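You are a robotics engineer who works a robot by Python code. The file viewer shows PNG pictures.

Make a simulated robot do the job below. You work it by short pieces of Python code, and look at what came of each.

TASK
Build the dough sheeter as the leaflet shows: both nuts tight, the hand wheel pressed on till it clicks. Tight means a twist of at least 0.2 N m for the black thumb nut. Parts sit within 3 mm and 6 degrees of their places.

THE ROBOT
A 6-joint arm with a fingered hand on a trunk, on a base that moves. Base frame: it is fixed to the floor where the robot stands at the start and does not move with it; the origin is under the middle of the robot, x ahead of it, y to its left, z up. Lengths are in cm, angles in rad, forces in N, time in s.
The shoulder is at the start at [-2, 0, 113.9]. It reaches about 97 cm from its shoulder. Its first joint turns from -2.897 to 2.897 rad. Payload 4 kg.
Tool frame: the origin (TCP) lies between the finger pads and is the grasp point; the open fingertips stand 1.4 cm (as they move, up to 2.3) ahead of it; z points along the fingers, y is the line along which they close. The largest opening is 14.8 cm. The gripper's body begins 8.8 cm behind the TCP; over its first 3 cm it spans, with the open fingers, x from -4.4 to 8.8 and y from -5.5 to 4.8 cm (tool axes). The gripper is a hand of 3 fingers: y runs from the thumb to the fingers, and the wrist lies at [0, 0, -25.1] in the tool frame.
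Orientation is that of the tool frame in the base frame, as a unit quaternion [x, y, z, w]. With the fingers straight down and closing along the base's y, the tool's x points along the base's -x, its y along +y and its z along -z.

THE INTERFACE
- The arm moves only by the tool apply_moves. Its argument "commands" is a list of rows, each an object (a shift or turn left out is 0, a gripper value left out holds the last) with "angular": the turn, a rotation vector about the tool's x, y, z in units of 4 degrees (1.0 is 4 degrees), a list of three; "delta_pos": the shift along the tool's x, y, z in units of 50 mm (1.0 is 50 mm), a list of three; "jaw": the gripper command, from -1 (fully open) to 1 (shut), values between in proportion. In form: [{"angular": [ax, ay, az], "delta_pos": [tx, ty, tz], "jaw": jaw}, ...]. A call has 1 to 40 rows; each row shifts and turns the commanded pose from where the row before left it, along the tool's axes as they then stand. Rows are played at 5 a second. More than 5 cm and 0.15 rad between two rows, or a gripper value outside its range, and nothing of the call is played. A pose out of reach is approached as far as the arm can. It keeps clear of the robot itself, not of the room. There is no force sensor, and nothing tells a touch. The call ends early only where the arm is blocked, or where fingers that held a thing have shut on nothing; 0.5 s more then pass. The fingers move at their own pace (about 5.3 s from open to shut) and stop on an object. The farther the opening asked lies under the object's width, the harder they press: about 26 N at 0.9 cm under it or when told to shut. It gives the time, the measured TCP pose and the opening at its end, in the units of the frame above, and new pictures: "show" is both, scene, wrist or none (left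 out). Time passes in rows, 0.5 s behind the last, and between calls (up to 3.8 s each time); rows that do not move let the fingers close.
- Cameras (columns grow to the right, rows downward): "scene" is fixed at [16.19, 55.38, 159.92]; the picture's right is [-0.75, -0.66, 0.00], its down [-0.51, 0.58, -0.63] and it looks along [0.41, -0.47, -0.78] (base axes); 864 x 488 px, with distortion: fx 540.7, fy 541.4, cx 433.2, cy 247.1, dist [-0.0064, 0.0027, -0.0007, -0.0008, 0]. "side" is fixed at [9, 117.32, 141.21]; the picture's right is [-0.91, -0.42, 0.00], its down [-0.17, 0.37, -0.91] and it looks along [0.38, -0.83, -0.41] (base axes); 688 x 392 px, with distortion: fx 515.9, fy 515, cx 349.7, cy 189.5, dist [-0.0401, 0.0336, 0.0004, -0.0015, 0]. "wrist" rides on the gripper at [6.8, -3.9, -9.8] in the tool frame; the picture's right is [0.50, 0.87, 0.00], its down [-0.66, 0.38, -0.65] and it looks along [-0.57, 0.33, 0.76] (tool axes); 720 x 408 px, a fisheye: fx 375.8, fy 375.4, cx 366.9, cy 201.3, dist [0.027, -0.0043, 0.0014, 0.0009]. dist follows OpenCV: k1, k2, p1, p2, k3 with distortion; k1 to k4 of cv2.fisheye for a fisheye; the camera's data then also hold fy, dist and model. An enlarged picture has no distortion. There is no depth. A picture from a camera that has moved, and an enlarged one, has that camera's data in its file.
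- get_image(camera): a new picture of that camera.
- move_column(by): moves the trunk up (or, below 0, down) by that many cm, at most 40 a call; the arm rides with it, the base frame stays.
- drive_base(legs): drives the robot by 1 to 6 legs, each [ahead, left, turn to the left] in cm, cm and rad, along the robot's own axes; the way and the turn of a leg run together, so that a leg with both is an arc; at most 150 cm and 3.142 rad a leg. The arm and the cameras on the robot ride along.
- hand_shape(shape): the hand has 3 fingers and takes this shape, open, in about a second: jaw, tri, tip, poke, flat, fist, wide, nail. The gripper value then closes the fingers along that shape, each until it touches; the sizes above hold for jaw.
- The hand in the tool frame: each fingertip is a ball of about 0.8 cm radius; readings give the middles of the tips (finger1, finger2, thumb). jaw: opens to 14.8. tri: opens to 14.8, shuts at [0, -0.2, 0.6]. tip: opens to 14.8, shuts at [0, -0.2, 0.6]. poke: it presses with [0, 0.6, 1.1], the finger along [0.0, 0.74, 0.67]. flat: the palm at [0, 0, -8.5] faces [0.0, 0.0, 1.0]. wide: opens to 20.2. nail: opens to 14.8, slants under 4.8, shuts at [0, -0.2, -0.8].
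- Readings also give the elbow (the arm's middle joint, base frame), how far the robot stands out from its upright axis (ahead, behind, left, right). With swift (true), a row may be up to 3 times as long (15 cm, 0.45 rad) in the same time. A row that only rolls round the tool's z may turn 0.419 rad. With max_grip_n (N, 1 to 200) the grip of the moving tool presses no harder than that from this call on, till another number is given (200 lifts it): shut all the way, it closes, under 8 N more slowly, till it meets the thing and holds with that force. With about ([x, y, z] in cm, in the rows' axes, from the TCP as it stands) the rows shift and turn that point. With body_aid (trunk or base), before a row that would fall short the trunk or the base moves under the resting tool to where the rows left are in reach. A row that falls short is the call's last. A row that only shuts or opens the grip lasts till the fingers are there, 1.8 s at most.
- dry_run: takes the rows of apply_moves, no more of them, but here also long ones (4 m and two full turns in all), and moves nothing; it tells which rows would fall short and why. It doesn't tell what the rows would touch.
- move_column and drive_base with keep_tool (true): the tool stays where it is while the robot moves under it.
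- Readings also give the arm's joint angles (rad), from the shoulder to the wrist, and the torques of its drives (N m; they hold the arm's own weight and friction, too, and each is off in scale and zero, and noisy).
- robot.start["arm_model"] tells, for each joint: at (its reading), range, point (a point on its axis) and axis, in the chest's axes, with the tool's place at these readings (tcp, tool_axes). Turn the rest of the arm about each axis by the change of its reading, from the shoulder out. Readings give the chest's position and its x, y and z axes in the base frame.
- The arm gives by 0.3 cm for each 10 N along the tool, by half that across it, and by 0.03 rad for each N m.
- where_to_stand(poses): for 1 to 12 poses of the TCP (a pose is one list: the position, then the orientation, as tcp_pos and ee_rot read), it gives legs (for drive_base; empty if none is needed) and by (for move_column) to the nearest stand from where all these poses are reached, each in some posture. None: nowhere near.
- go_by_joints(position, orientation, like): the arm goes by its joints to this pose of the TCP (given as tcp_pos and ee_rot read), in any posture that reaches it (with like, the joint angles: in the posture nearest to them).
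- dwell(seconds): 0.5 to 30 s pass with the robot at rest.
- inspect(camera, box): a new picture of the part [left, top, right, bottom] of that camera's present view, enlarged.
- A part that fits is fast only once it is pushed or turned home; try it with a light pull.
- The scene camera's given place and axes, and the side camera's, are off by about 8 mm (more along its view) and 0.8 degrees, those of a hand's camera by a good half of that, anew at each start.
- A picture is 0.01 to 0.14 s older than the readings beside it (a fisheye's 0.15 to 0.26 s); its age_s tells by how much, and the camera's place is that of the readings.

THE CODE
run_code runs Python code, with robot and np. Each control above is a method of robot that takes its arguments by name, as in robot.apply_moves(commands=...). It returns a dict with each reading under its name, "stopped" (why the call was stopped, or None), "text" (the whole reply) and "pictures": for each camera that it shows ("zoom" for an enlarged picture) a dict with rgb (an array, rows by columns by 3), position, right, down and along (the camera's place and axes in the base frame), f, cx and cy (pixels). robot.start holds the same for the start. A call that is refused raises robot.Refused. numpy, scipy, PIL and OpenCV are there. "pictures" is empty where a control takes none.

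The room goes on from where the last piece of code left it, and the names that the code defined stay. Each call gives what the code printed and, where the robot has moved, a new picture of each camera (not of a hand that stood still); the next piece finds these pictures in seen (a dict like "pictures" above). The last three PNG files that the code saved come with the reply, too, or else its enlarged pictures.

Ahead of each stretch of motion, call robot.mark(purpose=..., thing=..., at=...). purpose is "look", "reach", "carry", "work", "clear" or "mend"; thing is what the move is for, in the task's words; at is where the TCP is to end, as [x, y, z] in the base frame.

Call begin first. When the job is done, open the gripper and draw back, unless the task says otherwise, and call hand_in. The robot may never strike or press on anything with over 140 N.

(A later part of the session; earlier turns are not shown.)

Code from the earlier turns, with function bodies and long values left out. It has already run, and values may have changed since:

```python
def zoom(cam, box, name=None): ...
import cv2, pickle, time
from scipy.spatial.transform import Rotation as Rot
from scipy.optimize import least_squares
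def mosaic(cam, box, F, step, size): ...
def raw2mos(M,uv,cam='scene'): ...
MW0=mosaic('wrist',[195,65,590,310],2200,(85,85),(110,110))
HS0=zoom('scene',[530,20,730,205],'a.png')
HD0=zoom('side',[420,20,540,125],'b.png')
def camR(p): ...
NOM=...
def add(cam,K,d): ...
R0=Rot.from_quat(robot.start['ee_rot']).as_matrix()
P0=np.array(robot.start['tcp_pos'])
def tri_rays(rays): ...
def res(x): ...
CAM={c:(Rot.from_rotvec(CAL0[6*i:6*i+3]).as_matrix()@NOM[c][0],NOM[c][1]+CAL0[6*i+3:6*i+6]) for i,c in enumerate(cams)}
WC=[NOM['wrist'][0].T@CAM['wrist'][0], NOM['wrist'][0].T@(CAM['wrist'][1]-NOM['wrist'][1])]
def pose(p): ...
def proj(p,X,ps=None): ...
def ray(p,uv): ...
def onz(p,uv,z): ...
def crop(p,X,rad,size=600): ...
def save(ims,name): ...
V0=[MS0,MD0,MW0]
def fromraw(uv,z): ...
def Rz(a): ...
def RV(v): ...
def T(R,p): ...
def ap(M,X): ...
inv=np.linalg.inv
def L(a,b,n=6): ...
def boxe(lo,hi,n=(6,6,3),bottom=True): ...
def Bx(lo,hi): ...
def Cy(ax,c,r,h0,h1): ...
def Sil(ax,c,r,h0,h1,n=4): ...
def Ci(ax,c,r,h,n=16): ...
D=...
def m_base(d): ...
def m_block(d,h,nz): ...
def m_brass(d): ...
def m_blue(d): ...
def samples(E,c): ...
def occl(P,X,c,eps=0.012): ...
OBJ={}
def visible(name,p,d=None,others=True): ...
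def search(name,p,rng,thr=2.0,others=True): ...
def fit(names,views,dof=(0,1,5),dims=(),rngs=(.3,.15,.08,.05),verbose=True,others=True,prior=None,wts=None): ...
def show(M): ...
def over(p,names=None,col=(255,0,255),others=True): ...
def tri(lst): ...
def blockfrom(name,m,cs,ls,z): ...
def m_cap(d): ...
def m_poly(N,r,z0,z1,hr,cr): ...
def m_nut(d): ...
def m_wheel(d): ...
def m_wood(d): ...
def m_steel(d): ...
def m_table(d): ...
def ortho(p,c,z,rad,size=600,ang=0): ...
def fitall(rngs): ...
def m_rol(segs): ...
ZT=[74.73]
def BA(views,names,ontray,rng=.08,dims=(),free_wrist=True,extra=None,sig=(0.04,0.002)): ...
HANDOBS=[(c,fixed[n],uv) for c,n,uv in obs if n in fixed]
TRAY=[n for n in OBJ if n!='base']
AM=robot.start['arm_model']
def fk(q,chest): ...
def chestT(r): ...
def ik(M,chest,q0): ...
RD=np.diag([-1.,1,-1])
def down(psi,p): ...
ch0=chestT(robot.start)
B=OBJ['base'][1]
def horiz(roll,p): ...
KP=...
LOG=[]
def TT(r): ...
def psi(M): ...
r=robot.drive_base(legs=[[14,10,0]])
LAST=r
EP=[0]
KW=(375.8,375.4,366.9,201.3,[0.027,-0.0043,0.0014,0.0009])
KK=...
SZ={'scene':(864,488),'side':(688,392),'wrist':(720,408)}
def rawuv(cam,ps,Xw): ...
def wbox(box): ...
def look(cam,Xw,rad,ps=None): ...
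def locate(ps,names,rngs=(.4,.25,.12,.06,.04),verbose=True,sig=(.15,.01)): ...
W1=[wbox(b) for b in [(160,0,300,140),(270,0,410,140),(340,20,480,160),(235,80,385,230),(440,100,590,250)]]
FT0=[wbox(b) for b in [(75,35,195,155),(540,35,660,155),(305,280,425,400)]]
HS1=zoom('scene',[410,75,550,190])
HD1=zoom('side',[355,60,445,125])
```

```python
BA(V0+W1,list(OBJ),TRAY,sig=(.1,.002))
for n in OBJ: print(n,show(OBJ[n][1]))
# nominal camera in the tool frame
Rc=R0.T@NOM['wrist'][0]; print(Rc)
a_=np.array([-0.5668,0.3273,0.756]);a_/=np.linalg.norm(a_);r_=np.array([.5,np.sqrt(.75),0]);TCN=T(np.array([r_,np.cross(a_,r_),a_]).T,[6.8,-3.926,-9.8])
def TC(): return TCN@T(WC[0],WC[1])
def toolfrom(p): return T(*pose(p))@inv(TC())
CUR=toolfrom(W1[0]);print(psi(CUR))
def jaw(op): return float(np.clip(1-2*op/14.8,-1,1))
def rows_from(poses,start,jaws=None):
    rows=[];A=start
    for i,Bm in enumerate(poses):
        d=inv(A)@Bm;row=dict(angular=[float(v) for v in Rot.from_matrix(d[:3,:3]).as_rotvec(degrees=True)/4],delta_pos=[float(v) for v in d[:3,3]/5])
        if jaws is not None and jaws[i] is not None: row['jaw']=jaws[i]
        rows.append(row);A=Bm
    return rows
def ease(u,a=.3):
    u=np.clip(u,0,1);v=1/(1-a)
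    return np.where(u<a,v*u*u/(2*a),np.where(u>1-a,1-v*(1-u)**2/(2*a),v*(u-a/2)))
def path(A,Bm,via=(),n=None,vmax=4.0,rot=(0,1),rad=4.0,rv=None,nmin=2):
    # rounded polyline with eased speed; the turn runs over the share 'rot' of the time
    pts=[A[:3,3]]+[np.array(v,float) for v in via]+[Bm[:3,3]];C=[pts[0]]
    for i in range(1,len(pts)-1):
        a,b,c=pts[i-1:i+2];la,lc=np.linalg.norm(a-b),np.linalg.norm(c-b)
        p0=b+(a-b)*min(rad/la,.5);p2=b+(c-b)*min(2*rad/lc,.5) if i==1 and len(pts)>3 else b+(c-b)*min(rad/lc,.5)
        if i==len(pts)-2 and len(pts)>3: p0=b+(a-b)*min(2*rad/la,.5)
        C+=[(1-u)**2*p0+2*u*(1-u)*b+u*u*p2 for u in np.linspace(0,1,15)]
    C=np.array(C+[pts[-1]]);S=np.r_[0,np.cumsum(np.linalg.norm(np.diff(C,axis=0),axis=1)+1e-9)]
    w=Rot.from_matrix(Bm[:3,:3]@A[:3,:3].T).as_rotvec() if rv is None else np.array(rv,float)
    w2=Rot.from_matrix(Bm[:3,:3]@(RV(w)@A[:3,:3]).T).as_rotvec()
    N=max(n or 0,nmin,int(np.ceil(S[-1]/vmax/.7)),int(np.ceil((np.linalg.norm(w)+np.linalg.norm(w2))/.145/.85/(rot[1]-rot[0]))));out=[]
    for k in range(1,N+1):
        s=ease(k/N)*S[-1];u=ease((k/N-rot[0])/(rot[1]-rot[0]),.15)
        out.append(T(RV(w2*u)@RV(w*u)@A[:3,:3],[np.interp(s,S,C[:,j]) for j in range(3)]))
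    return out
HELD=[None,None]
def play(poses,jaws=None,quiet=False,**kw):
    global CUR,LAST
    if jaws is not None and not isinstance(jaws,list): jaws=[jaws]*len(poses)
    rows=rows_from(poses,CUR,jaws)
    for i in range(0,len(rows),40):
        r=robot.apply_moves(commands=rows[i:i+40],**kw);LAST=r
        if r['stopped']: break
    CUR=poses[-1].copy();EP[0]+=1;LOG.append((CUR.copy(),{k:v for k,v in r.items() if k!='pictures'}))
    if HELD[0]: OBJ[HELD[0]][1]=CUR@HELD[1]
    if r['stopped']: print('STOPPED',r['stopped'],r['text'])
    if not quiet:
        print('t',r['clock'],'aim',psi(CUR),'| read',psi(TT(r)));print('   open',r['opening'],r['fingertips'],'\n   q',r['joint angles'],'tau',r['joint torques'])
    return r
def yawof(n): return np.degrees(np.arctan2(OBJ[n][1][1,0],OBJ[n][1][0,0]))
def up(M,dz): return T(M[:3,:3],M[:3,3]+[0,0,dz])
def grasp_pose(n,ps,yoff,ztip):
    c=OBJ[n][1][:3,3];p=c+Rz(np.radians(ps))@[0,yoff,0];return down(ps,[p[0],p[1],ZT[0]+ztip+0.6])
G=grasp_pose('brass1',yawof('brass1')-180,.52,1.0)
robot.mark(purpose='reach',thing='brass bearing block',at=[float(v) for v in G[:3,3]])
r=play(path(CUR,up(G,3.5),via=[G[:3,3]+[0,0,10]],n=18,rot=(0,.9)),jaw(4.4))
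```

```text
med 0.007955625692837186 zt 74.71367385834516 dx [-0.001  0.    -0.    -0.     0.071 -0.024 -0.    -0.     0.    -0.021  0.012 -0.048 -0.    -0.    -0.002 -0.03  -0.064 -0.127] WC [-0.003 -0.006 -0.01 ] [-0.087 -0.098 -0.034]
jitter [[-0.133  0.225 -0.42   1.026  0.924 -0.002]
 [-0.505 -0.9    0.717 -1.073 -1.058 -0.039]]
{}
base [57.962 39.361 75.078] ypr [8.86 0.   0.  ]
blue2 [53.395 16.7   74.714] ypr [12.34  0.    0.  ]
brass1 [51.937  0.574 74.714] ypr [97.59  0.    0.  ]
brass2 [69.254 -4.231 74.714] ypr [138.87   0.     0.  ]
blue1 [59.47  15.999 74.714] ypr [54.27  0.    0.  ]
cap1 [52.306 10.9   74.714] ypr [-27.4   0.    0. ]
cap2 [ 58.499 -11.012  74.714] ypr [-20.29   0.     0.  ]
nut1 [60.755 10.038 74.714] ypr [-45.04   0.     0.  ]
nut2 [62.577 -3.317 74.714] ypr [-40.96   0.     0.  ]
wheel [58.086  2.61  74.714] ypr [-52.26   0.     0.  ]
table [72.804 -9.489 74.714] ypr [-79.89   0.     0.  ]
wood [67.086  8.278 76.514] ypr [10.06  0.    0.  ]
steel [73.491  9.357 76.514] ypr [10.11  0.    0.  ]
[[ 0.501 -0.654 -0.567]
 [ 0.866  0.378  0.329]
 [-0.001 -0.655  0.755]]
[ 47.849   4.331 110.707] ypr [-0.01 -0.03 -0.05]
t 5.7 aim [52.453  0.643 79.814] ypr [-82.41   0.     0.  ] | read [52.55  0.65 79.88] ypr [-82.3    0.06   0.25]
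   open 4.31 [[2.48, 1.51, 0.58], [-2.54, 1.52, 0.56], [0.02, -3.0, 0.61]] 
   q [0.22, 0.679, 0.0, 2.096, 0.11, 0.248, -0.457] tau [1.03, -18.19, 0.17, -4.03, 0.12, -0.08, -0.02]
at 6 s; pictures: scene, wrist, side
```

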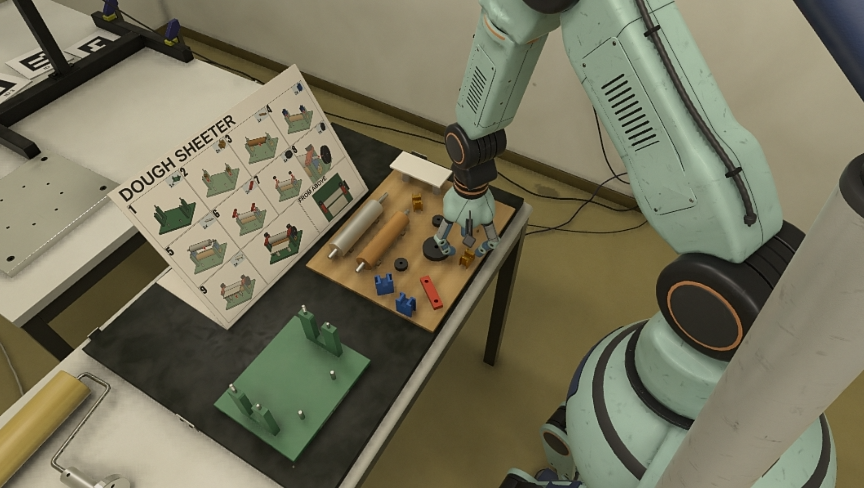

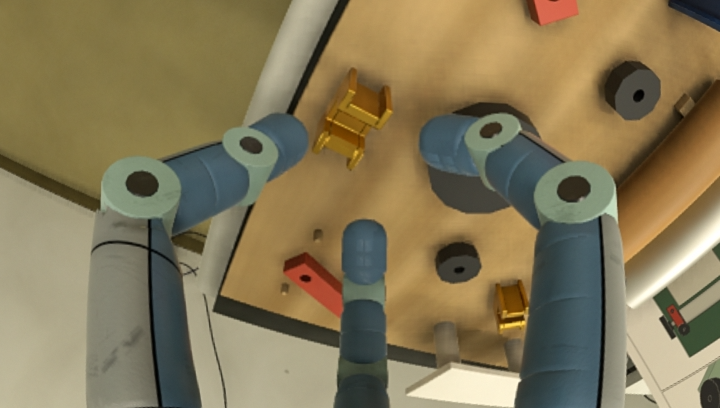

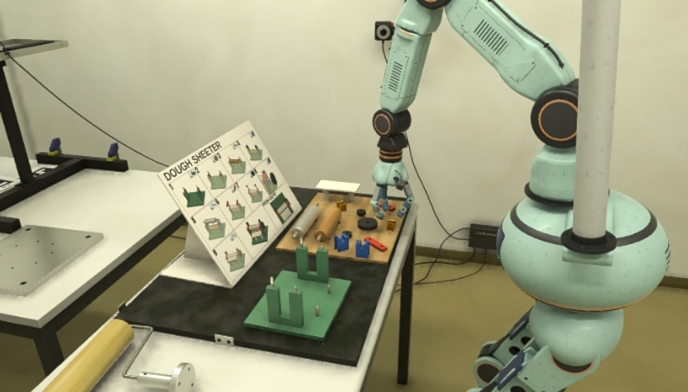

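```python
W2=[wbox(b) for b in [(290,55,420,185),(410,220,540,350),(580,30,700,150),(250,220,370,340),(490,0,610,120)]]
for p in W2: p['skip']=['wheel','table','wood','steel','base','blue1','blue2']
print(W2[0]['position'],show(fk(LAST['joint angles'],chestT(LAST))))
print(psi(toolfrom(W2[0])))
locate(W2,['brass1','brass2','nut1','nut2','cap1','cap2'])
print(psi(toolfrom(W2[0])))
save([over(W2[0]),over(W2[1])],'a.png')
HS2=look('scene',CUR[:3,3]+[0,0,3],7);HD2=look('side',CUR[:3,3]+[0,0,3],7);save([HS2,HD2],'b.png')
FT2=[wbox(b) for b in [(200,90,320,210),(405,85,525,205),(305,205,425,325)]]
save(FT2,'c.png')
```

```text
[47.52  7.02 89.62] [52.632  0.748 79.711] ypr [ 97.55   0.03 179.7 ]
[52.352  0.802 79.839] ypr [-82.34  -0.04   0.21]
locate dt [ 0.567 -0.105  0.073] dr [ 0.013  0.128 -0.1  ] [('brass1', 99, 0.005), ('brass2', 94, 0.009), ('nut2', 81, 0.004), ('nut1', 82, 0.003), ('cap1', 3, 0.001), ('cap2', 56, 0.007), ('nut1', 26, 0.006), ('cap1', 24, 0.006)]
[52.887  0.691 79.899] ypr [-82.44  -0.01   0.08]
at 6 s; pictures: a.png, b.png
```

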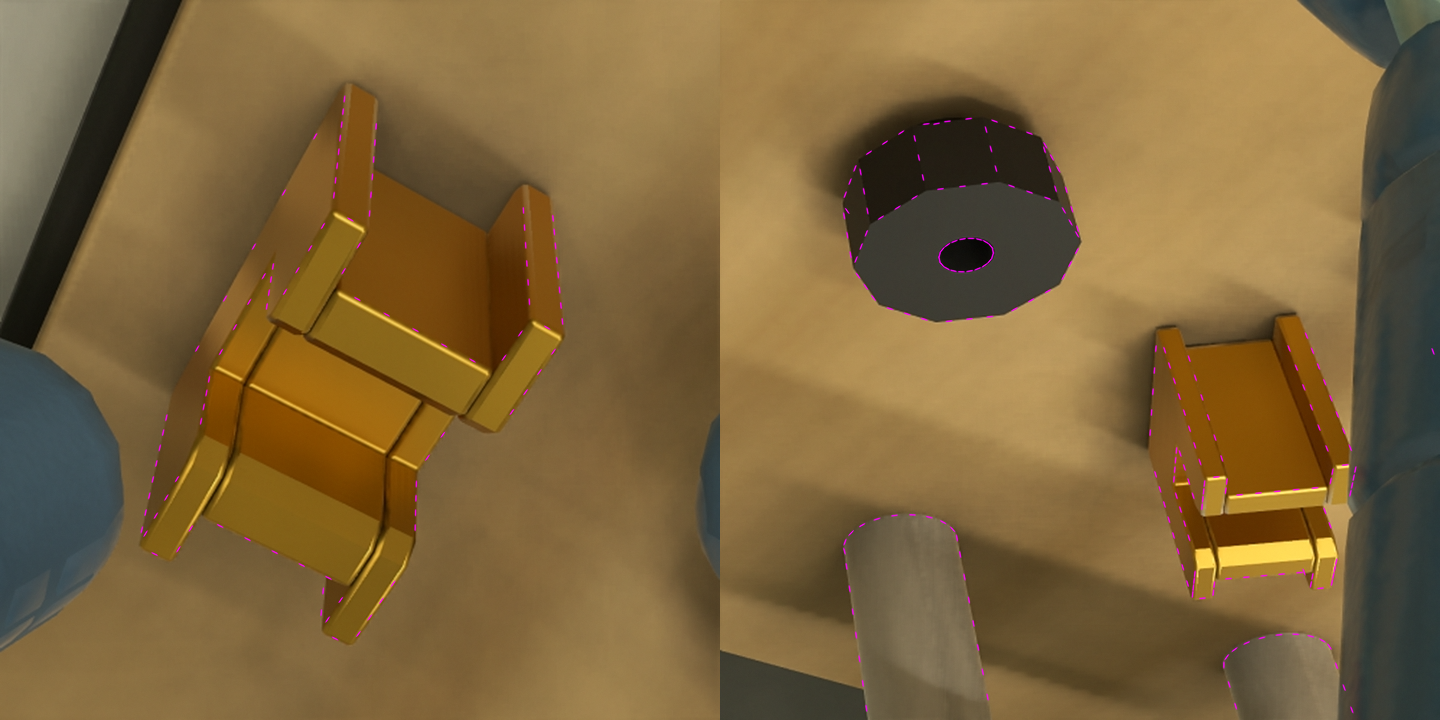

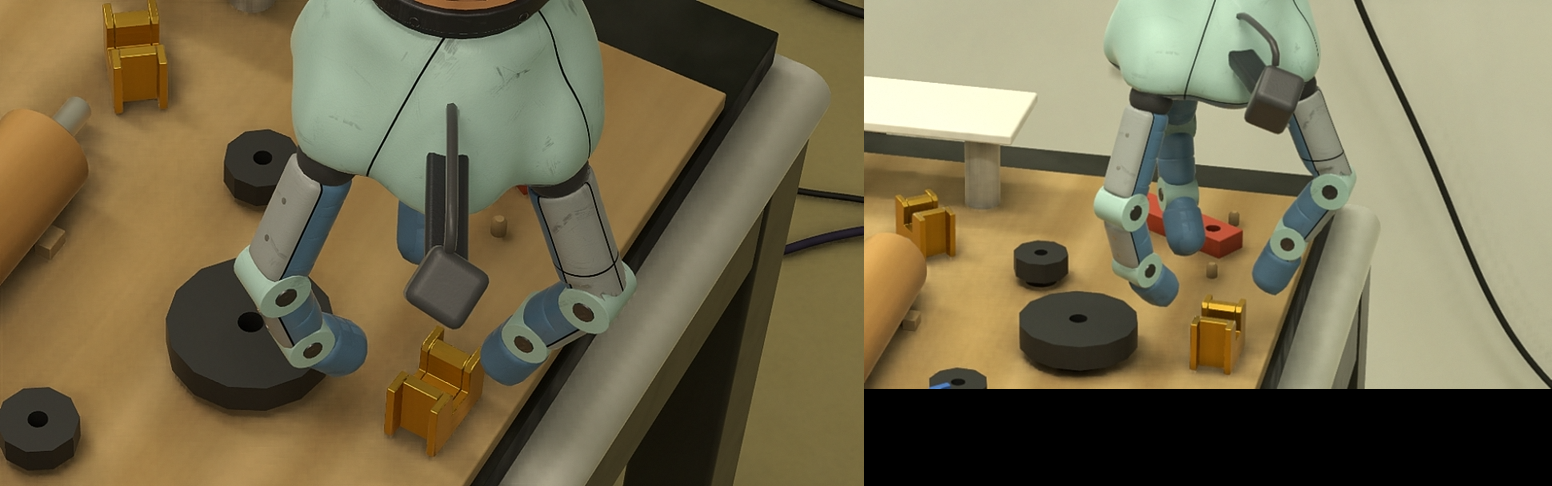

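```python
def blob(p,uv,rad):
    x,y=int(uv[0]),int(uv[1]);g=p['rgb'][...,1].astype(float);x0,y0=max(x-rad,0),max(y-rad,0);w=g[y0:y+rad+1,x0:x+rad+1]
    lo=np.median(g[y-1:y+2,x-1:x+2]);hi=np.percentile(w,70);m=(w<(lo+hi)/2).astype(np.uint8);n,lab=cv2.connectedComponents(m);k=lab[y-y0,x-x0];yy,xx=np.where(lab==k)
    return np.array([xx.mean()+x0,yy.mean()+y0])
HANDOBS_OLD=HANDOBS;HANDOBS=[]
BA(V0+W1+W2,list(OBJ),TRAY,sig=(.1,.002))
HS1['cam']='scene';HD1['cam']='side';HS0['cam']='scene';HD0['cam']='side'
def wray(raw,uv,ps):
    n=cv2.fisheye.undistortPoints(np.array(uv,float).reshape(1,1,2),np.array([[KW[0],0,KW[2]],[0,KW[1],KW[3]],[0,0,1]]),np.array(KW[4])).ravel()
    return ps[1],ps[0]@np.r_[n,1]
w2=seen['wrist'];w0=robot.start['pictures']['wrist'];DOT=[]
def dot(name,ps,lst,wr=None):
    rays=[ray(p,blob(p,uv,rad)) for p,uv,rad in lst]
    if wr: rays.append(wray(None,blob(wr[0],wr[1],22),ps))
    Xw=tri_rays(rays);err=[np.linalg.norm(np.cross(Xw-o,d/np.linalg.norm(d))) for o,d in rays];Xc=ap(inv(T(*ps)),Xw);DOT.append((name,Xc))
    print(name,ap(TC(),Xc),np.round(err,3))
p2=pose(W2[0]);p1=pose(W1[0]);p0=pose(MW0)
dot(('f1','pip',2,-1),p2,[(HS2,(286,297),16),(HD2,(271,213),11)],(w2,(573,189)))
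dot(('f1','dip',2,-1),p2,[(HS2,(312,350),15),(HD2,(286,271),10)],(w2,(490,130)))
dot(('th','pip',2,1),p2,[(HS2,(583,313),17),(HD2,(465,192),11)],(w2,(141,183)))
dot(('th','dip',2,1),p2,[(HS2,(523,344),15),(HD2,(423,244),10)],(w2,(252,145)))
dot(('f2','pip',1,-1),p1,[(HS1,(260,123),17),(HD1,(209,149),14)])
dot(('f2','dip',1,-1),p1,[(HS1,(224,199),16),(HD1,(178,232),13)])
dot(('f1','pip',1,1),p1,[(HS1,(536,269),16),(HD1,(474,174),14)])
dot(('f1','dip',1,1),p1,[(HS1,(542,374),15),(HD1,(492,264),13)])
dot(('f2','pip',1,-1),p0,[(HS0,(270.5,241.5),11),(HD0,(224.5,228),9)])
dot(('f2','dip',1,-1),p0,[(HS0,(235.5,289),10),(HD0,(203.5,277.5),8)])
dot(('f1','pip',1,1),p0,[(HS0,(466,334.5),11),(HD0,(393,242.5),9)])
dot(('f1','dip',1,1),p0,[(HS0,(459.5,400),10),(HD0,(403,297),8)])
dot(('th','dip',1,1),p1,[(HS1,(627,111),10)],(w0,(120,91)))
for p in (MW0,W1[0],W2[0]): print(psi(toolfrom(p)))
print(robot.start['tcp_pos'],[48.04,4.31,110.71],LAST['tcp_pos'])
save(FT2,'c.png')
```

```text
med 0.007626873510001364 zt 74.70194201425525 dx [-0.     0.     0.    -0.228  0.347 -0.014 -0.     0.     0.    -0.261  0.341 -0.014  0.001 -0.    -0.     0.4    0.016 -0.006] WC [-0.003 -0.006 -0.01 ] [ 0.313 -0.082 -0.04 ]
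jitter [[ 0.134  0.178 -0.154  0.969  0.924 -0.178]
 [-0.239 -0.929  0.988 -1.154 -0.994 -0.245]
 [ 0.016  0.593 -0.544  0.31   0.119  0.4  ]]
{}
('f1', 'pip', 2, -1) [ 5.343  2.106 -4.238] [0.018 0.024 0.041]
('f1', 'dip', 2, -1) [ 4.372  1.652 -0.974] [0.011 0.007 0.018]
('th', 'pip', 2, 1) [ 0.962 -5.64  -4.312] [0.017 0.03  0.045]
('th', 'dip', 2, 1) [ 0.865 -3.814 -1.409] [0.017 0.019 0.034]
('f2', 'pip', 1, -1) [-5.392  4.306 -4.851] [0.017 0.017]
('f2', 'dip', 1, -1) [-6.431  4.81  -1.65 ] [0.02 0.02]
('f1', 'pip', 1, 1) [ 5.223  4.294 -4.848] [0.023 0.023]
('f1', 'dip', 1, 1) [ 6.255  4.793 -1.644] [0.026 0.026]
('f2', 'pip', 1, -1) [-5.273  4.163 -4.864] [0.019 0.019]
('f2', 'dip', 1, -1) [-6.316  4.66  -1.654] [0.017 0.017]
('f1', 'pip', 1, 1) [ 5.355  4.125 -4.836] [0.014 0.014]
('f1', 'dip', 1, 1) [ 6.387  4.628 -1.632] [0.019 0.019]
('th', 'dip', 1, 1) [ 0.618 -7.929 -1.416] [0.058 0.058]
[ 34.135  -5.532 110.66 ] ypr [ 0.03  0.   -0.02]
[ 47.84    4.347 110.689] ypr [ 0.02 -0.04 -0.02]
[52.365  0.809 79.873] ypr [-82.41  -0.03   0.14]
[34.22, -5.77, 110.82] [48.04, 4.31, 110.71] [52.55, 0.65, 79.88]
at 6 s; pictures: none, as the robot has not moved
```

```python
g=robot.get_image(camera='wrist');print(g['text'],g['pictures']['wrist']['age_s'],g['pictures']['wrist']['position'])
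r=robot.dwell(seconds=0.5);print(r['text']);LAST=r;EP[0]+=1
W3=[wbox(b) for b in [(290,55,420,185),(410,220,540,350),(580,30,700,150),(250,220,370,340),(490,0,610,120)]]
for p in W3: p['skip']=['wheel','wood','steel','base','blue1','blue2']
print(W3[0]['position'],show(fk(LAST['joint angles'],chestT(LAST))))
locate(W3,['brass1','brass2','nut1','nut2','cap1','cap2'])
print(psi(toolfrom(W3[0])),psi(toolfrom(W2[0])))
```

```text
taken 0.196 [47.52  7.02 89.62]
clock: 6.2
tcp_pos: [52.54, 0.65, 79.9]
ee_rot: [0.658, 0.753, 0.002, 0.002]
opening: 4.31
shape: jaw
fingertips: [[2.48, 1.51, 0.58], [-2.54, 1.52, 0.56], [0.02, -3.0, 0.61]]
joint angles: [0.22, 0.679, 0.0, 2.096, 0.11, 0.248, -0.459]
joint torques: [1.05, -18.07, 0.14, -4.07, 0.07, -0.02, 0.02]
elbow: [40.61, 3.99, 137.57]
trunk travel left (down, up): [-28.7, 3.0]
robot x, y, heading: [13.69, 10.07, -0.001]
stands out: [43.9, 26.8, 33.6, 26.0]
chest position: [8.91, 10.0, 114.12]
chest axes: [[0.9931, 0.0, -0.1175], [0.0, 1.0, 0.0], [0.1175, 0.0, 0.9931]]
[47.51  7.02 89.63] [52.632  0.748 79.711] ypr [ 97.67   0.03 179.7 ]
locate dt [ 0.033  0.007 -0.039] dr [ 0.009  0.064 -0.023] [('brass1', 99, 0.005), ('brass2', 93, 0.008), ('nut2', 82, 0.003), ('nut1', 82, 0.003), ('cap1', 5, 0.011), ('cap2', 53, 0.005), ('nut1', 25, 0.006), ('cap1', 24, 0.008)]
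[52.368  0.811 79.805] ypr [-82.33  -0.02   0.15] [52.365  0.809 79.873] ypr [-82.41  -0.03   0.14]
at 6 s; pictures: scene, wrist, side, 108_zoom.png, 109_zoom.png, 110_zoom.png
```

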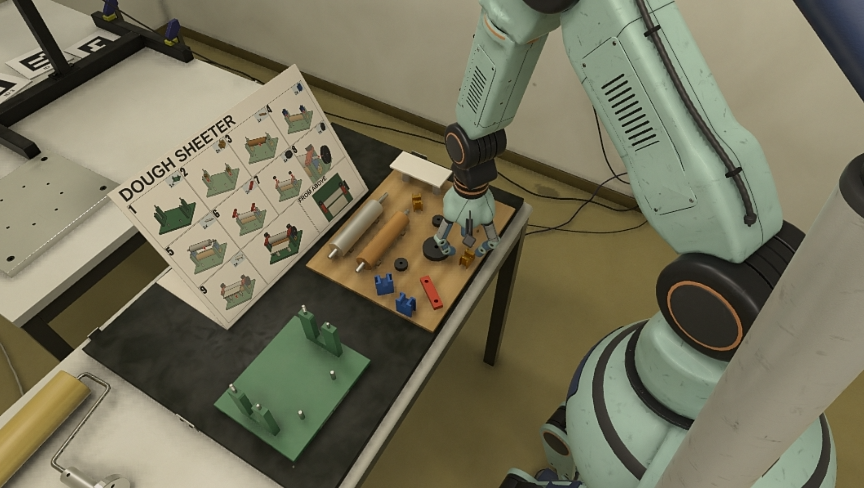

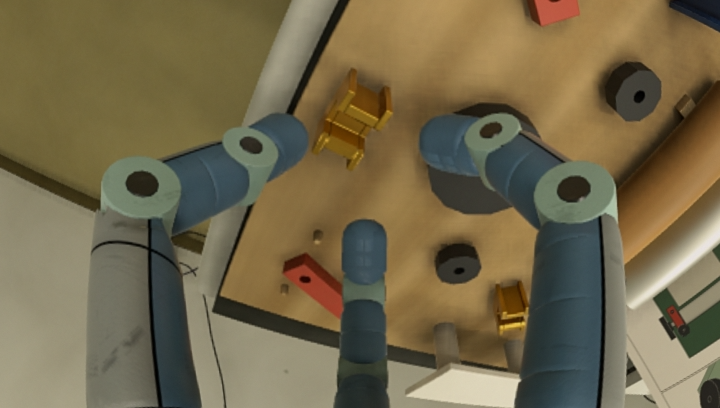

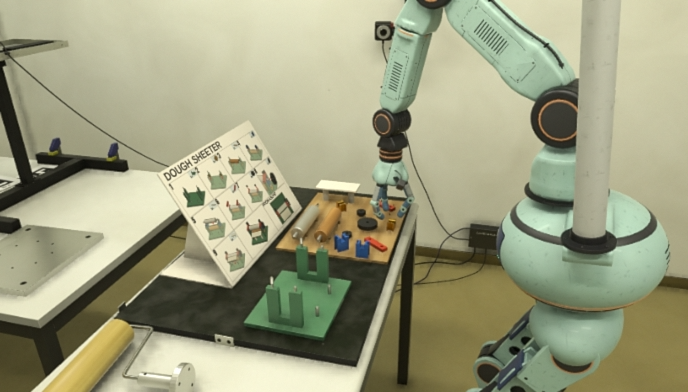

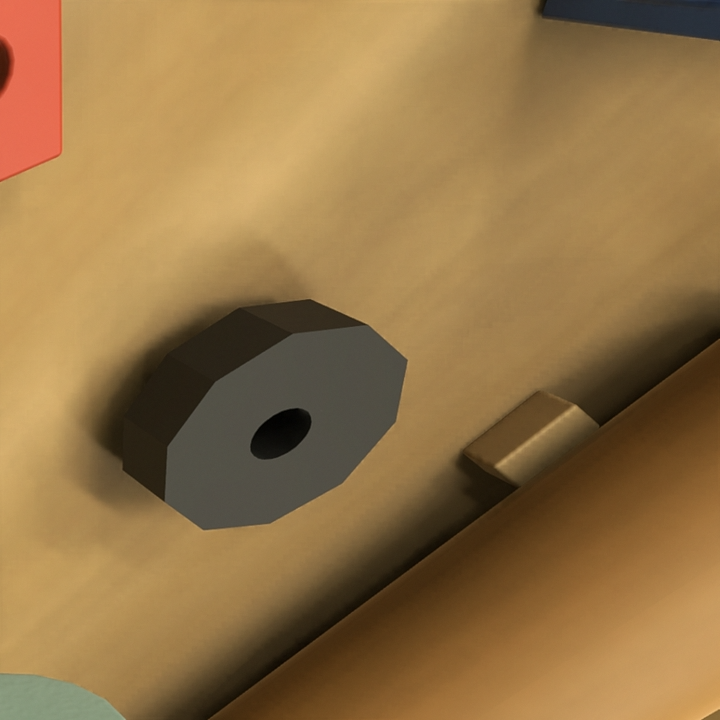

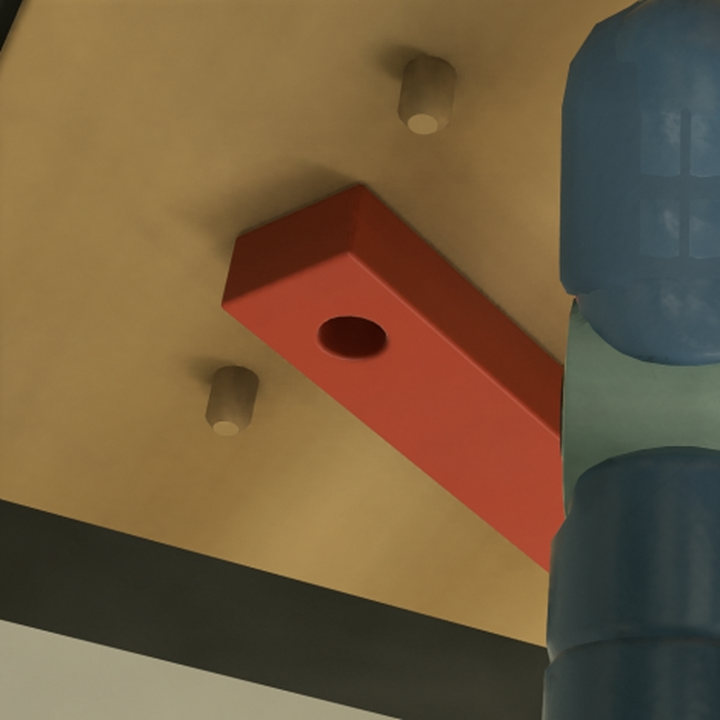

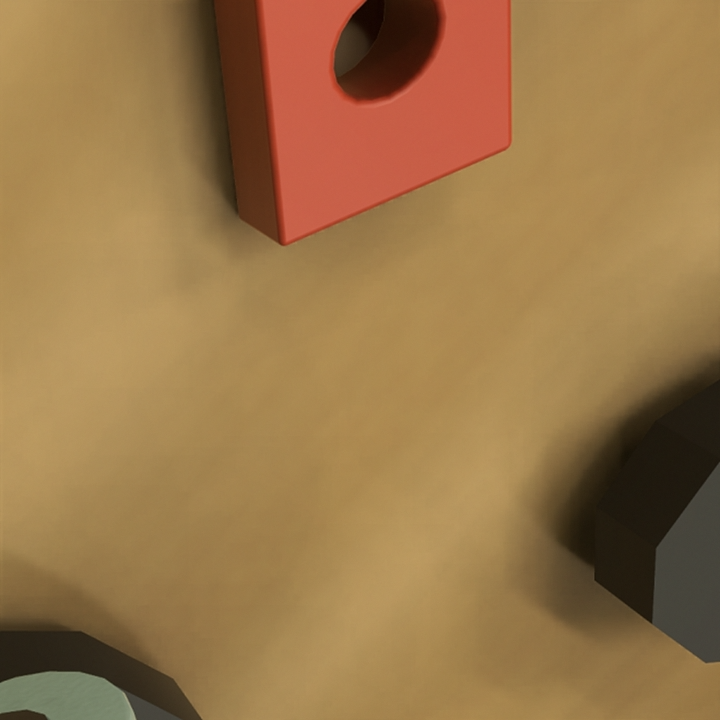

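```python
# the lagging view after the drive: shift its reading back along the drive
for p in W1: p['position']=np.array([41.15-0.17,0.52-0.15,120.51])
BA(V0+W1+W3,list(OBJ),TRAY,sig=(.06,.002))
BA(V0+W1+W3,list(OBJ),TRAY,sig=(.06,.002),dims=['kw','kt','kg','kc','bh','nh','nb','nr','ch'],rng=.05)
DOT=[];p2=pose(W3[0]);p0=pose(MW0)
dot(('f1','pip',2,-1),p2,[(HS2,(286,297),16),(HD2,(271,213),11)],(w2,(573,189)))
dot(('f1','dip',2,-1),p2,[(HS2,(312,350),15),(HD2,(286,271),10)],(w2,(490,130)))
dot(('th','pip',2,1),p2,[(HS2,(583,313),17),(HD2,(465,192),11)],(w2,(141,183)))
dot(('th','dip',2,1),p2,[(HS2,(523,344),15),(HD2,(423,244),10)],(w2,(252,145)))
dot(('f2','pip',1,-1),p0,[(HS0,(270.5,241.5),11),(HD0,(224.5,228),9)])
dot(('f2','dip',1,-1),p0,[(HS0,(235.5,289),10),(HD0,(203.5,277.5),8)])
dot(('f1','pip',1,1),p0,[(HS0,(466,334.5),11),(HD0,(393,242.5),9)])
dot(('f1','dip',1,1),p0,[(HS0,(459.5,400),10),(HD0,(403,297),8)])
ang=dict(f1=30,f2=150,th=270);A=[];b=[]
for (f,j,e,s),Xc in DOT:
    a=np.radians(ang[f]);l=np.array([-np.sin(a),np.cos(a)]);A.append([*l,s*(j=='pip'),s*(j=='dip')]);b.append(l@ap(TC(),Xc)[:2])
sol=np.linalg.lstsq(np.array(A),np.array(b),rcond=None)[0];print(sol,np.array(A)@sol-b)
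for p in (MW0,W1[0],W3[0]): print(psi(toolfrom(p)))
for n in OBJ: print(n,show(OBJ[n][1]))
def drawballs(p,M,tips,r=.8,im=None):
    im=p['rgb'].copy() if im is None else im;c=pose(p)[1]
    for t in tips:
        s=ap(M,t);d=(s-c)/np.linalg.norm(s-c);u=np.cross(d,[0,0,1]);u/=np.linalg.norm(u);v=np.cross(d,u);th=np.linspace(0,2*np.pi,60)
        for q in proj(p,s+r*(np.cos(th)[:,None]*u+np.sin(th)[:,None]*v)):
            if np.abs(q).max()<5000: cv2.circle(im,tuple(np.round(q).astype(int)),1,(255,255,0),-1)
    return im
for p in FT2: p['pose']=p2
Mt=toolfrom(W3[0])@T(np.eye(3),[sol[0],sol[1],0]);tips=[[2.955*np.cos(a),2.955*np.sin(a),.6] for a in np.radians([30,150,270])]
save([drawballs(p,Mt,tips) for p in FT2],'a.png');save([drawballs(crop(p,Mt[:3,3],4.5,800),Mt,tips) for p in (HS2,HD2)],'b.png')
```

```text
med 0.007662751798052543 zt 74.7251321377164 dx [ 0.    -0.    -0.     0.015 -0.067  0.028  0.    -0.    -0.     0.04  -0.058  0.03  -0.     0.     0.    -0.032  0.034  0.047] WC [-0.003 -0.006 -0.01 ] [ 0.281 -0.048  0.007]
jitter [[-0.001  0.208 -0.269  0.333  0.415  0.164]
 [-0.348 -0.955  0.863 -0.416 -0.416  0.054]
 [ 0.035  0.318 -0.316  0.149  0.05  -0.241]]
{}
med 0.007609673949141459 zt 74.72570779401981 dx [-0.     0.     0.    -0.001 -0.005  0.002 -0.     0.     0.    -0.011 -0.008 -0.004 -0.     0.    -0.    -0.005  0.001  0.   ] WC [-0.003 -0.006 -0.01 ] [ 0.276 -0.047  0.007]
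jitter [[-0.028  0.212 -0.271  0.342  0.398  0.178]
 [-0.378 -0.943  0.861 -0.419 -0.4    0.072]
 [ 0.028  0.256 -0.301  0.147  0.055 -0.273]]
{'kw': 1.582, 'kt': 0.936, 'kg': 0.656, 'kc': 1.087, 'bh': 2.351, 'nh': 1.488, 'nb': 0.481, 'nr': 1.352, 'ch': 0.971}
('f1', 'pip', 2, -1) [ 5.266  2.11  -4.278] [0.004 0.002 0.003]
('f1', 'dip', 2, -1) [ 4.311  1.644 -1.037] [0.008 0.008 0.015]
('th', 'pip', 2, 1) [ 0.91  -5.631 -4.367] [0.004 0.012 0.009]
('th', 'dip', 2, 1) [ 0.837 -3.816 -1.495] [0.007 0.017 0.018]
('f2', 'pip', 1, -1) [-5.344  4.159 -4.86 ] [0.021 0.021]
('f2', 'dip', 1, -1) [-6.387  4.657 -1.65 ] [0.018 0.018]
('f1', 'pip', 1, 1) [ 5.284  4.12  -4.831] [0.015 0.015]
('f1', 'dip', 1, 1) [ 6.316  4.623 -1.627] [0.02 0.02]
[0.028 0.073 0.867 0.787] [-0.012 -0.007 -0.016 -0.022 -0.014 -0.024 -0.01  -0.009]
[ 34.059  -5.605 110.687] ypr [ 0.02  0.   -0.04]
[ 47.761   4.267 110.717] ypr [ 0.01 -0.04 -0.03]
[52.348  0.805 79.831] ypr [-82.34  -0.03   0.19]
base [57.743 39.644 75.089] ypr [8.87 0.   0.  ]
blue2 [53.18  16.982 74.726] ypr [12.35  0.    0.  ]
brass1 [51.724  0.857 74.726] ypr [97.65  0.    0.  ]
brass2 [69.042 -3.946 74.726] ypr [138.91   0.     0.  ]
blue1 [59.256 16.282 74.726] ypr [54.28  0.    0.  ]
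cap1 [52.094 11.181 74.726] ypr [-27.4   0.    0. ]
cap2 [ 58.29  -10.728  74.726] ypr [-20.28   0.     0.  ]
nut1 [60.543 10.322 74.726] ypr [-45.11   0.     0.  ]
nut2 [62.368 -3.033 74.726] ypr [-40.94   0.     0.  ]
wheel [57.874  2.893 74.726] ypr [-52.25   0.     0.  ]
table [72.593 -9.203 74.726] ypr [-79.88   0.     0.  ]
wood [66.873  8.56  76.526] ypr [10.06  0.    0.  ]
steel [73.277  9.643 76.526] ypr [10.12  0.    0.  ]
at 6 s; pictures: b.png
```

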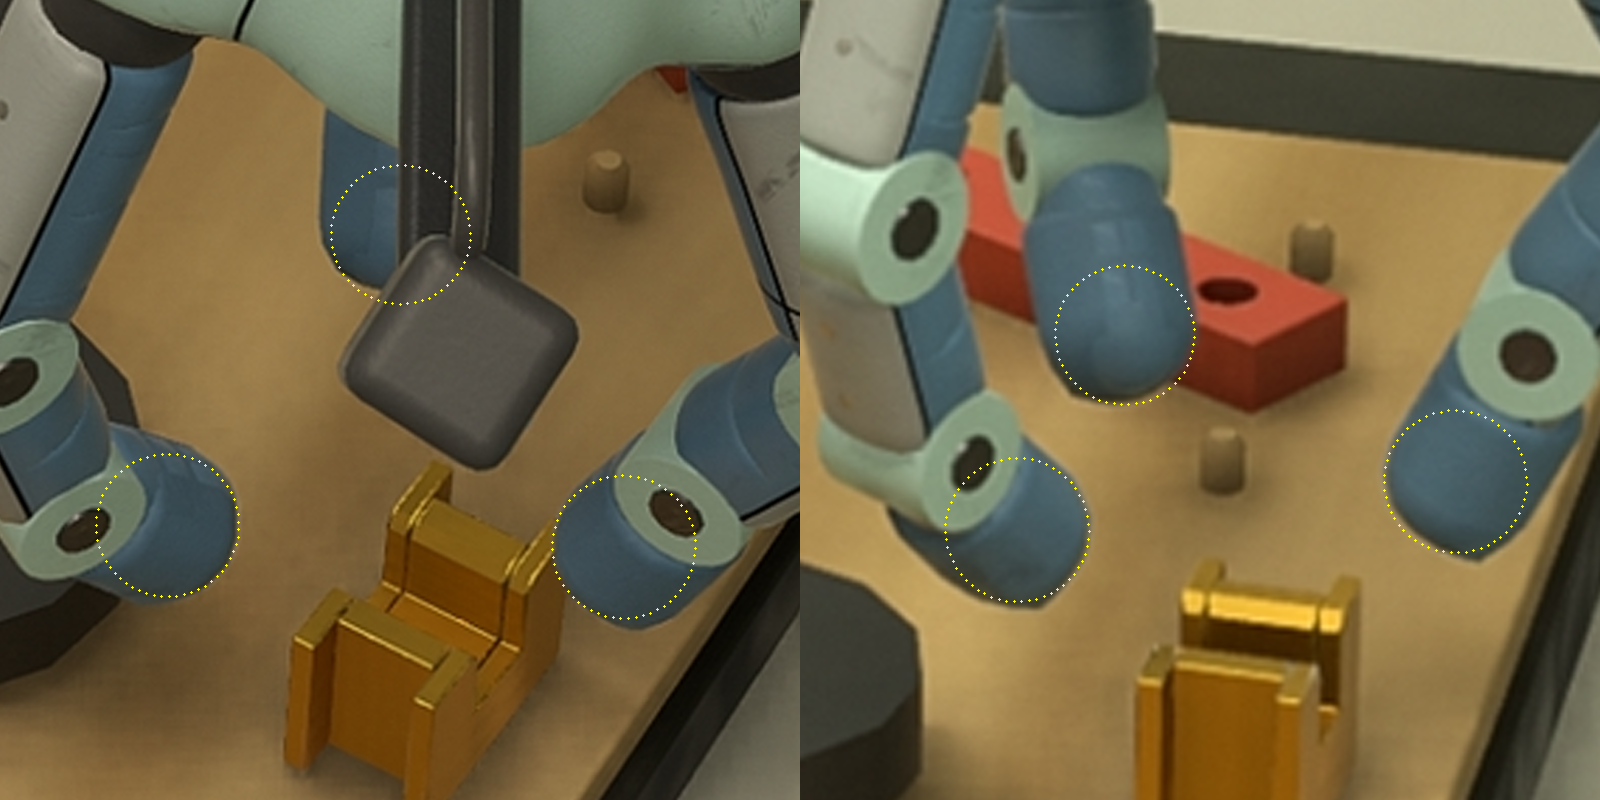

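```python
TCN[:3,3]-=[sol[0],sol[1],0]
def finger_pts(r,thumb):
    Ls=np.array([5.15,3.41,2.27])
    def chain(x):
        a=np.array([x[0],x[0]-x[1],x[0]-x[1]-(-.14 if thumb else .6*x[1])]);return np.vstack([[3.6,-9.05],[3.6,-9.05]+np.cumsum(Ls[:,None]*np.c_[np.sin(a),np.cos(a)],0)])
    return chain(least_squares(lambda x:chain(x)[-1]-[r,.6],[.4,.7]).x)
def hand_spheres(r):
    S=[]
    for i,a in enumerate(np.radians([30,150,270])):
        c=finger_pts(r[i] if np.ndim(r) else r,i==2)
        for k in range(3):
            for u in np.linspace(0,1,9):
                q=c[k]+(c[k+1]-c[k])*u;S.append([q[0]*np.cos(a),q[0]*np.sin(a),q[1],[1.0,.9,.82][k],i])
    S+=[[6.8,-3.9,-9.8,1.2,3],[7.6,-4.4,-11,1.9,3],[0,0,-13,4.6,4],[0,0,-19,3.5,4],[0,0,-25.1,5,4]]
    return np.array(S)
def sdf(P,X):
    out=[]
    for p in P:
        if p[0]=='box': q=np.abs(X-(p[1]+p[2])/2)-(p[2]-p[1])/2
        else:
            o=[i for i in range(3) if i!=p[1]];y=X-p[2];q=np.c_[np.linalg.norm(y[:,o],axis=1)-p[3],np.abs(y[:,p[1]]-(p[4]+p[5])/2)-(p[5]-p[4])/2]
        out.append(np.linalg.norm(np.maximum(q,0),axis=1)+np.minimum(q.max(1),0))
    return np.min(out,0)
def clear(Ms,r,lim=1.5):
    S=hand_spheres(r);res={}
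    if not isinstance(Ms,list): Ms=[Ms]
    for n,(m,Mo) in OBJ.items():
        P=m(D)[0];d=np.min([sdf(P,ap(inv(Mo)@M,S[:,:3]))-S[:,3] for M in Ms],0)
        if d.min()<lim: res[n]=(round(float(d.min()),2),['f1','f2','th','cam','body'][int(S[d.argmin(),4])])
    return res
def handcaps(M=None):
    M=CUR if M is None else M;out=[]
    for i,(t,a) in enumerate(zip(LAST['fingertips'],np.radians([30,150,270]))):
        c=finger_pts(np.hypot(t[0],t[1]),i==2);Pn=np.c_[c[:,0]*np.cos(a),c[:,0]*np.sin(a),c[:,1]];Pn[-1]=t;Pn=ap(M,Pn)
        out+=[(Pn[k],Pn[k+1],[1.25,1.15,.97][k]) for k in range(3)]
    return out
def hold(n): return [CUR.copy() for _ in range(n)]
CUR=toolfrom(W3[0]);print(psi(CUR))
G=grasp_pose('brass1',yawof('brass1')-180,.63,1.75);print(psi(G),clear(G,2.96))
ps=path(CUR,G,via=[G[:3,3]+[0,0,1.6]],n=5)
r=play(ps+[G,G,G],[None]*6+[1,1],max_grip_n=15)
```

```text
[52.416  0.843 79.831] ypr [-82.34  -0.03   0.19]
[52.349  0.941 77.076] ypr [-82.35   0.     0.  ] {'brass1': (0.68, 'th'), 'wheel': (0.91, 'f1')}
t 9.2 aim [52.349  0.941 77.076] ypr [-82.35   0.     0.  ] | read [52.57  0.69 77.13] ypr [-82.3   -0.1    0.24]
   open 1.85 [[0.76, 0.68, 0.12], [-0.48, 0.74, 0.21], [-0.01, -1.61, 0.54]] 
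   q [0.216, 0.754, 0.0, 2.072, 0.133, 0.199, -0.478] tau [0.83, -18.59, 0.02, -3.51, -0.01, 0.01, 0.08]
at 9 s; pictures: scene, wrist, side
```

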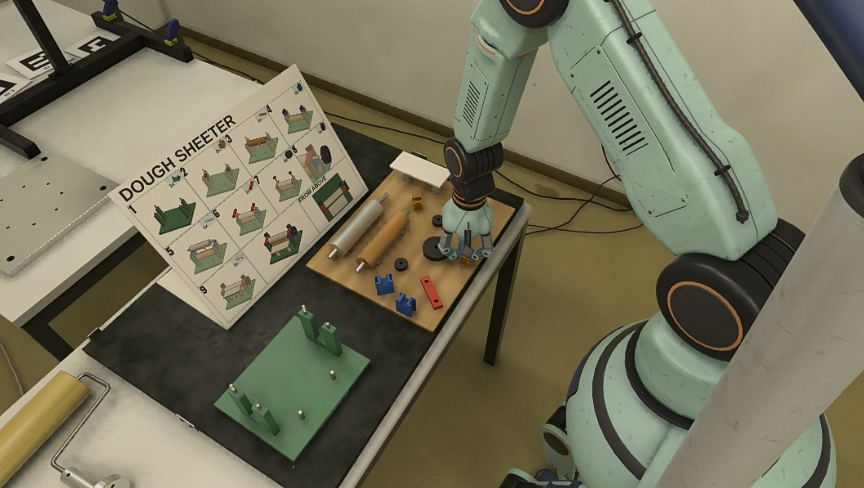

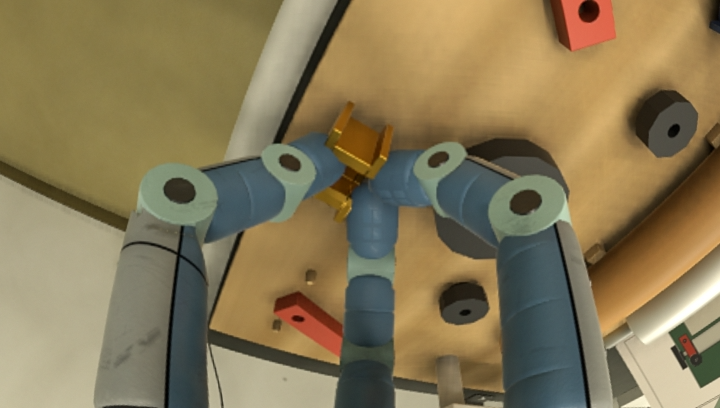

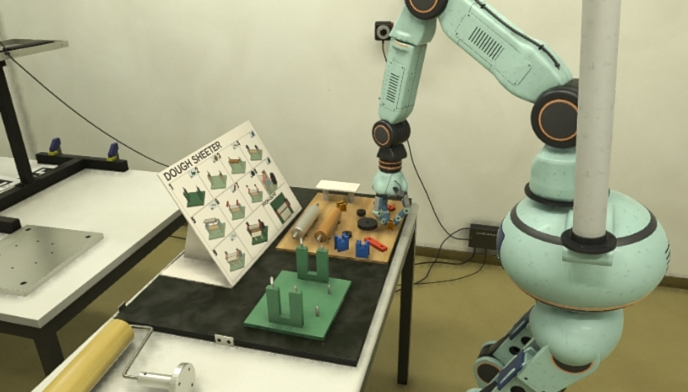

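```python
Wg=[wbox(b) for b in [(280,85,440,245),(410,250,540,380),(600,60,720,180),(250,260,370,380),(520,0,640,120)]]
for p in Wg: p['caps']=handcaps()
locate(Wg,['nut1','nut2','cap1','cap2']);Mt=toolfrom(Wg[0]);print(psi(Mt))
a=look('scene',CUR[:3,3],5);b=look('side',CUR[:3,3],5)
save([drawballs(Wg[0],Mt,LAST['fingertips'],im=over(Wg[0],['brass1']))],'a.png')
save([drawballs(crop(p,Mt[:3,3],4.5,800),Mt,LAST['fingertips']) for p in (a,b)],'b.png')
print(LAST['text'])
```

```text
locate dt [-0.119  0.138 -0.09 ] dr [-0.031  0.01  -0.02 ] [('nut2', 61, 0.004), ('nut1', 78, 0.003), ('cap1', 9, 0.01), ('cap2', 43, 0.003), ('nut1', 13, 0.002), ('cap1', 31, 0.005)]
[52.461  0.926 76.994] ypr [-82.37  -0.02   0.16]
clock: 9.2
tcp_pos: [52.57, 0.69, 77.13]
ee_rot: [0.658, 0.753, 0.001, 0.002]
opening: 1.85
shape: jaw
fingertips: [[0.76, 0.68, 0.12], [-0.48, 0.74, 0.21], [-0.01, -1.61, 0.54]]
joint angles: [0.216, 0.754, 0.0, 2.072, 0.133, 0.199, -0.478]
joint torques: [0.83, -18.59, 0.02, -3.51, -0.01, 0.01, 0.08]
elbow: [42.23, 3.88, 135.27]
joints allow a turn about the tool's z of: [3.491, -2.443]
trunk travel left (down, up): [-28.7, 3.0]
robot x, y, heading: [13.69, 10.07, -0.001]
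stands out: [43.9, 26.8, 33.6, 26.0]
chest position: [8.9, 10.0, 114.12]
chest axes: [[0.9931, 0.0, -0.1174], [0.0, 1.0, 0.0], [0.1174, 0.0, 0.9931]]
at 9 s; pictures: a.png, b.png
```

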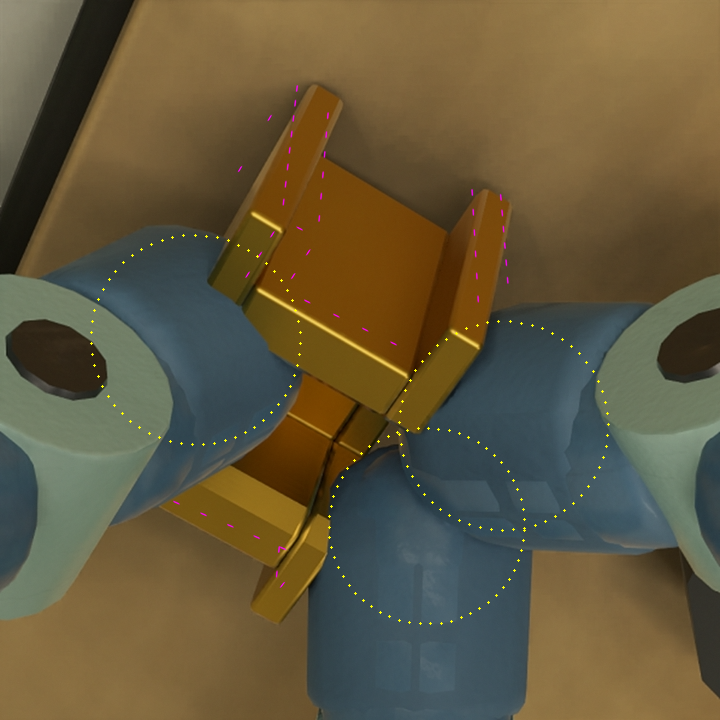

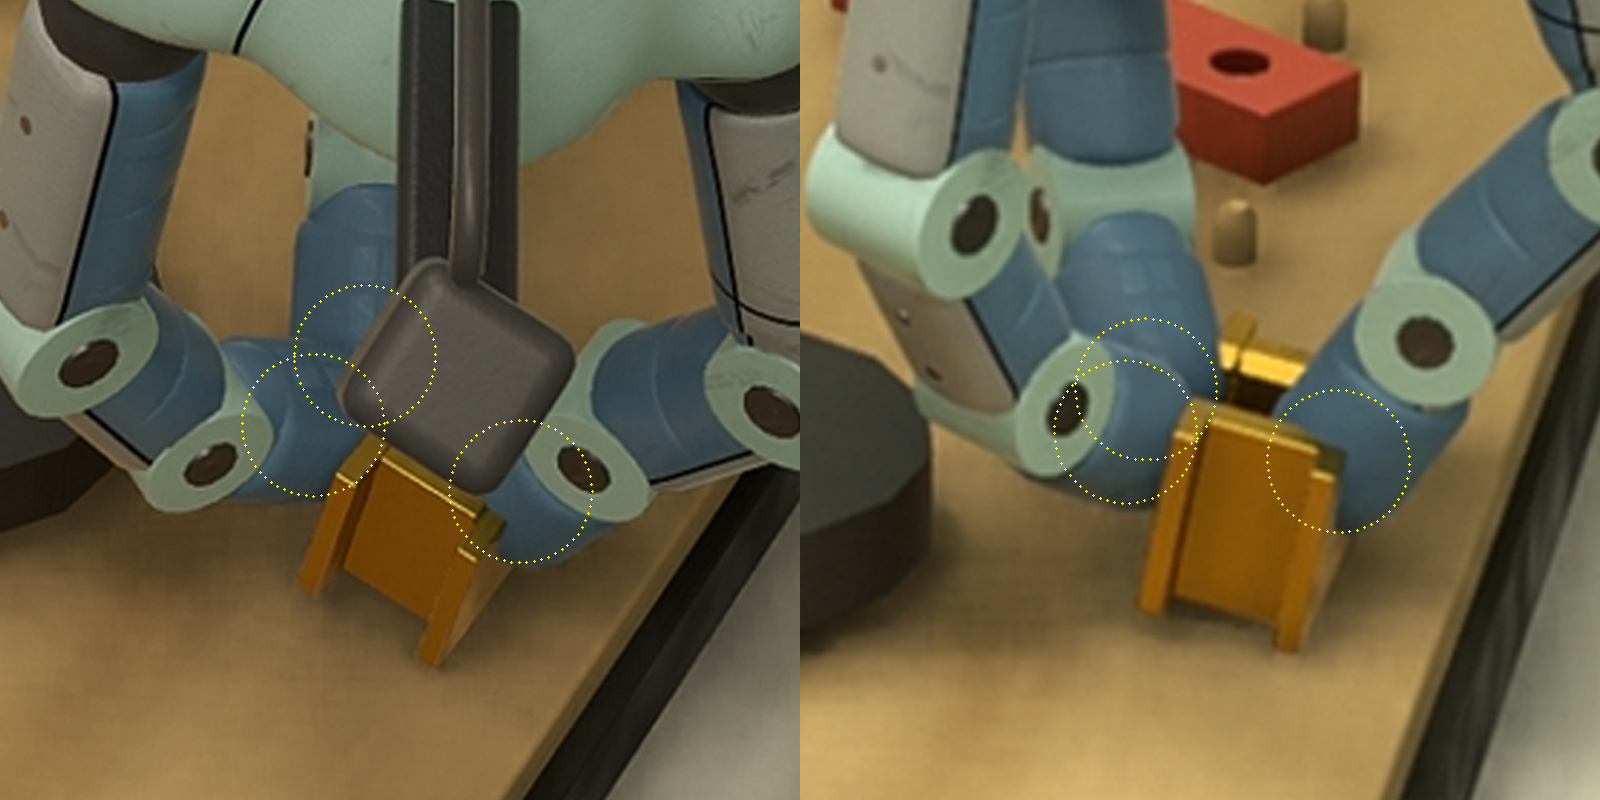

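```python
B1_0=OBJ['brass1'][1].copy()
a2,b2=[crop(p,Mt[:3,3],4.5,800) for p in (a,b)]
for p in (a2,b2,Wg[0]): p['caps']=[(u,v,r_-.2) for u,v,r_ in handcaps(Mt)]
def pnp(name,lst,M0=None):
    M0=OBJ[name][1] if M0 is None else M0
    f=lambda x:np.concatenate([proj(p,ap(T(RV(x[3:])@M0[:3,:3],M0[:3,3]+x[:3]),Xo))[0]-uv for p,Xo,uv in lst])
    s=least_squares(f,np.zeros(6));OBJ[name][1]=T(RV(s.x[3:])@M0[:3,:3],M0[:3,3]+s.x[:3]);print(np.round(s.fun,1))
pnp('brass1',[(Wg[0],[1.58,.93,2.35],(251,212)),(Wg[0],[1.58,-.93,2.35],(479,347)),(Wg[0],[1.58,.93,0],(315,85)),(Wg[0],[1.58,-.93,0],(512,202)),(Wg[0],[-1.58,-.93,2.35],(279,624)),(b2,[1.58,-.93,0],(339,611)),(b2,[1.58,.93,0],(499,655)),(b2,[1.58,.93,2.35],(538,476))])
fit('brass1',[Wg[0],a2,b2],range(6),rngs=(.1,.06,.04))
print(show(inv(B1_0)@OBJ['brass1'][1]));print(ap(inv(OBJ['brass1'][1])@Mt,LAST['fingertips']))
save([over(p,['brass1']) for p in (Wg[0],b2)],'a.png')
save(FT2,'d.png')
```

```text
[-3.5 -0.2  1.5  0.3 -2.3 -2.8 -1.   0.1 -0.4  1.7 -2.3  0.1 -2.9  0.2 -3.5  0.2]
brass1 [51.865  0.898 74.929] ypr [98.79 -1.18 -9.03] [('wrist', 64, 0.005), ('scene', 51, 0.011), ('side', 62, 0.009)]
[ 0.022 -0.145  0.203] ypr [ 1.15 -1.18 -9.03]
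[[ 0.723 -1.577  1.706]
 [-0.52  -1.601  1.638]
 [-0.01   0.763  1.662]]
at 9 s; pictures: a.png
```

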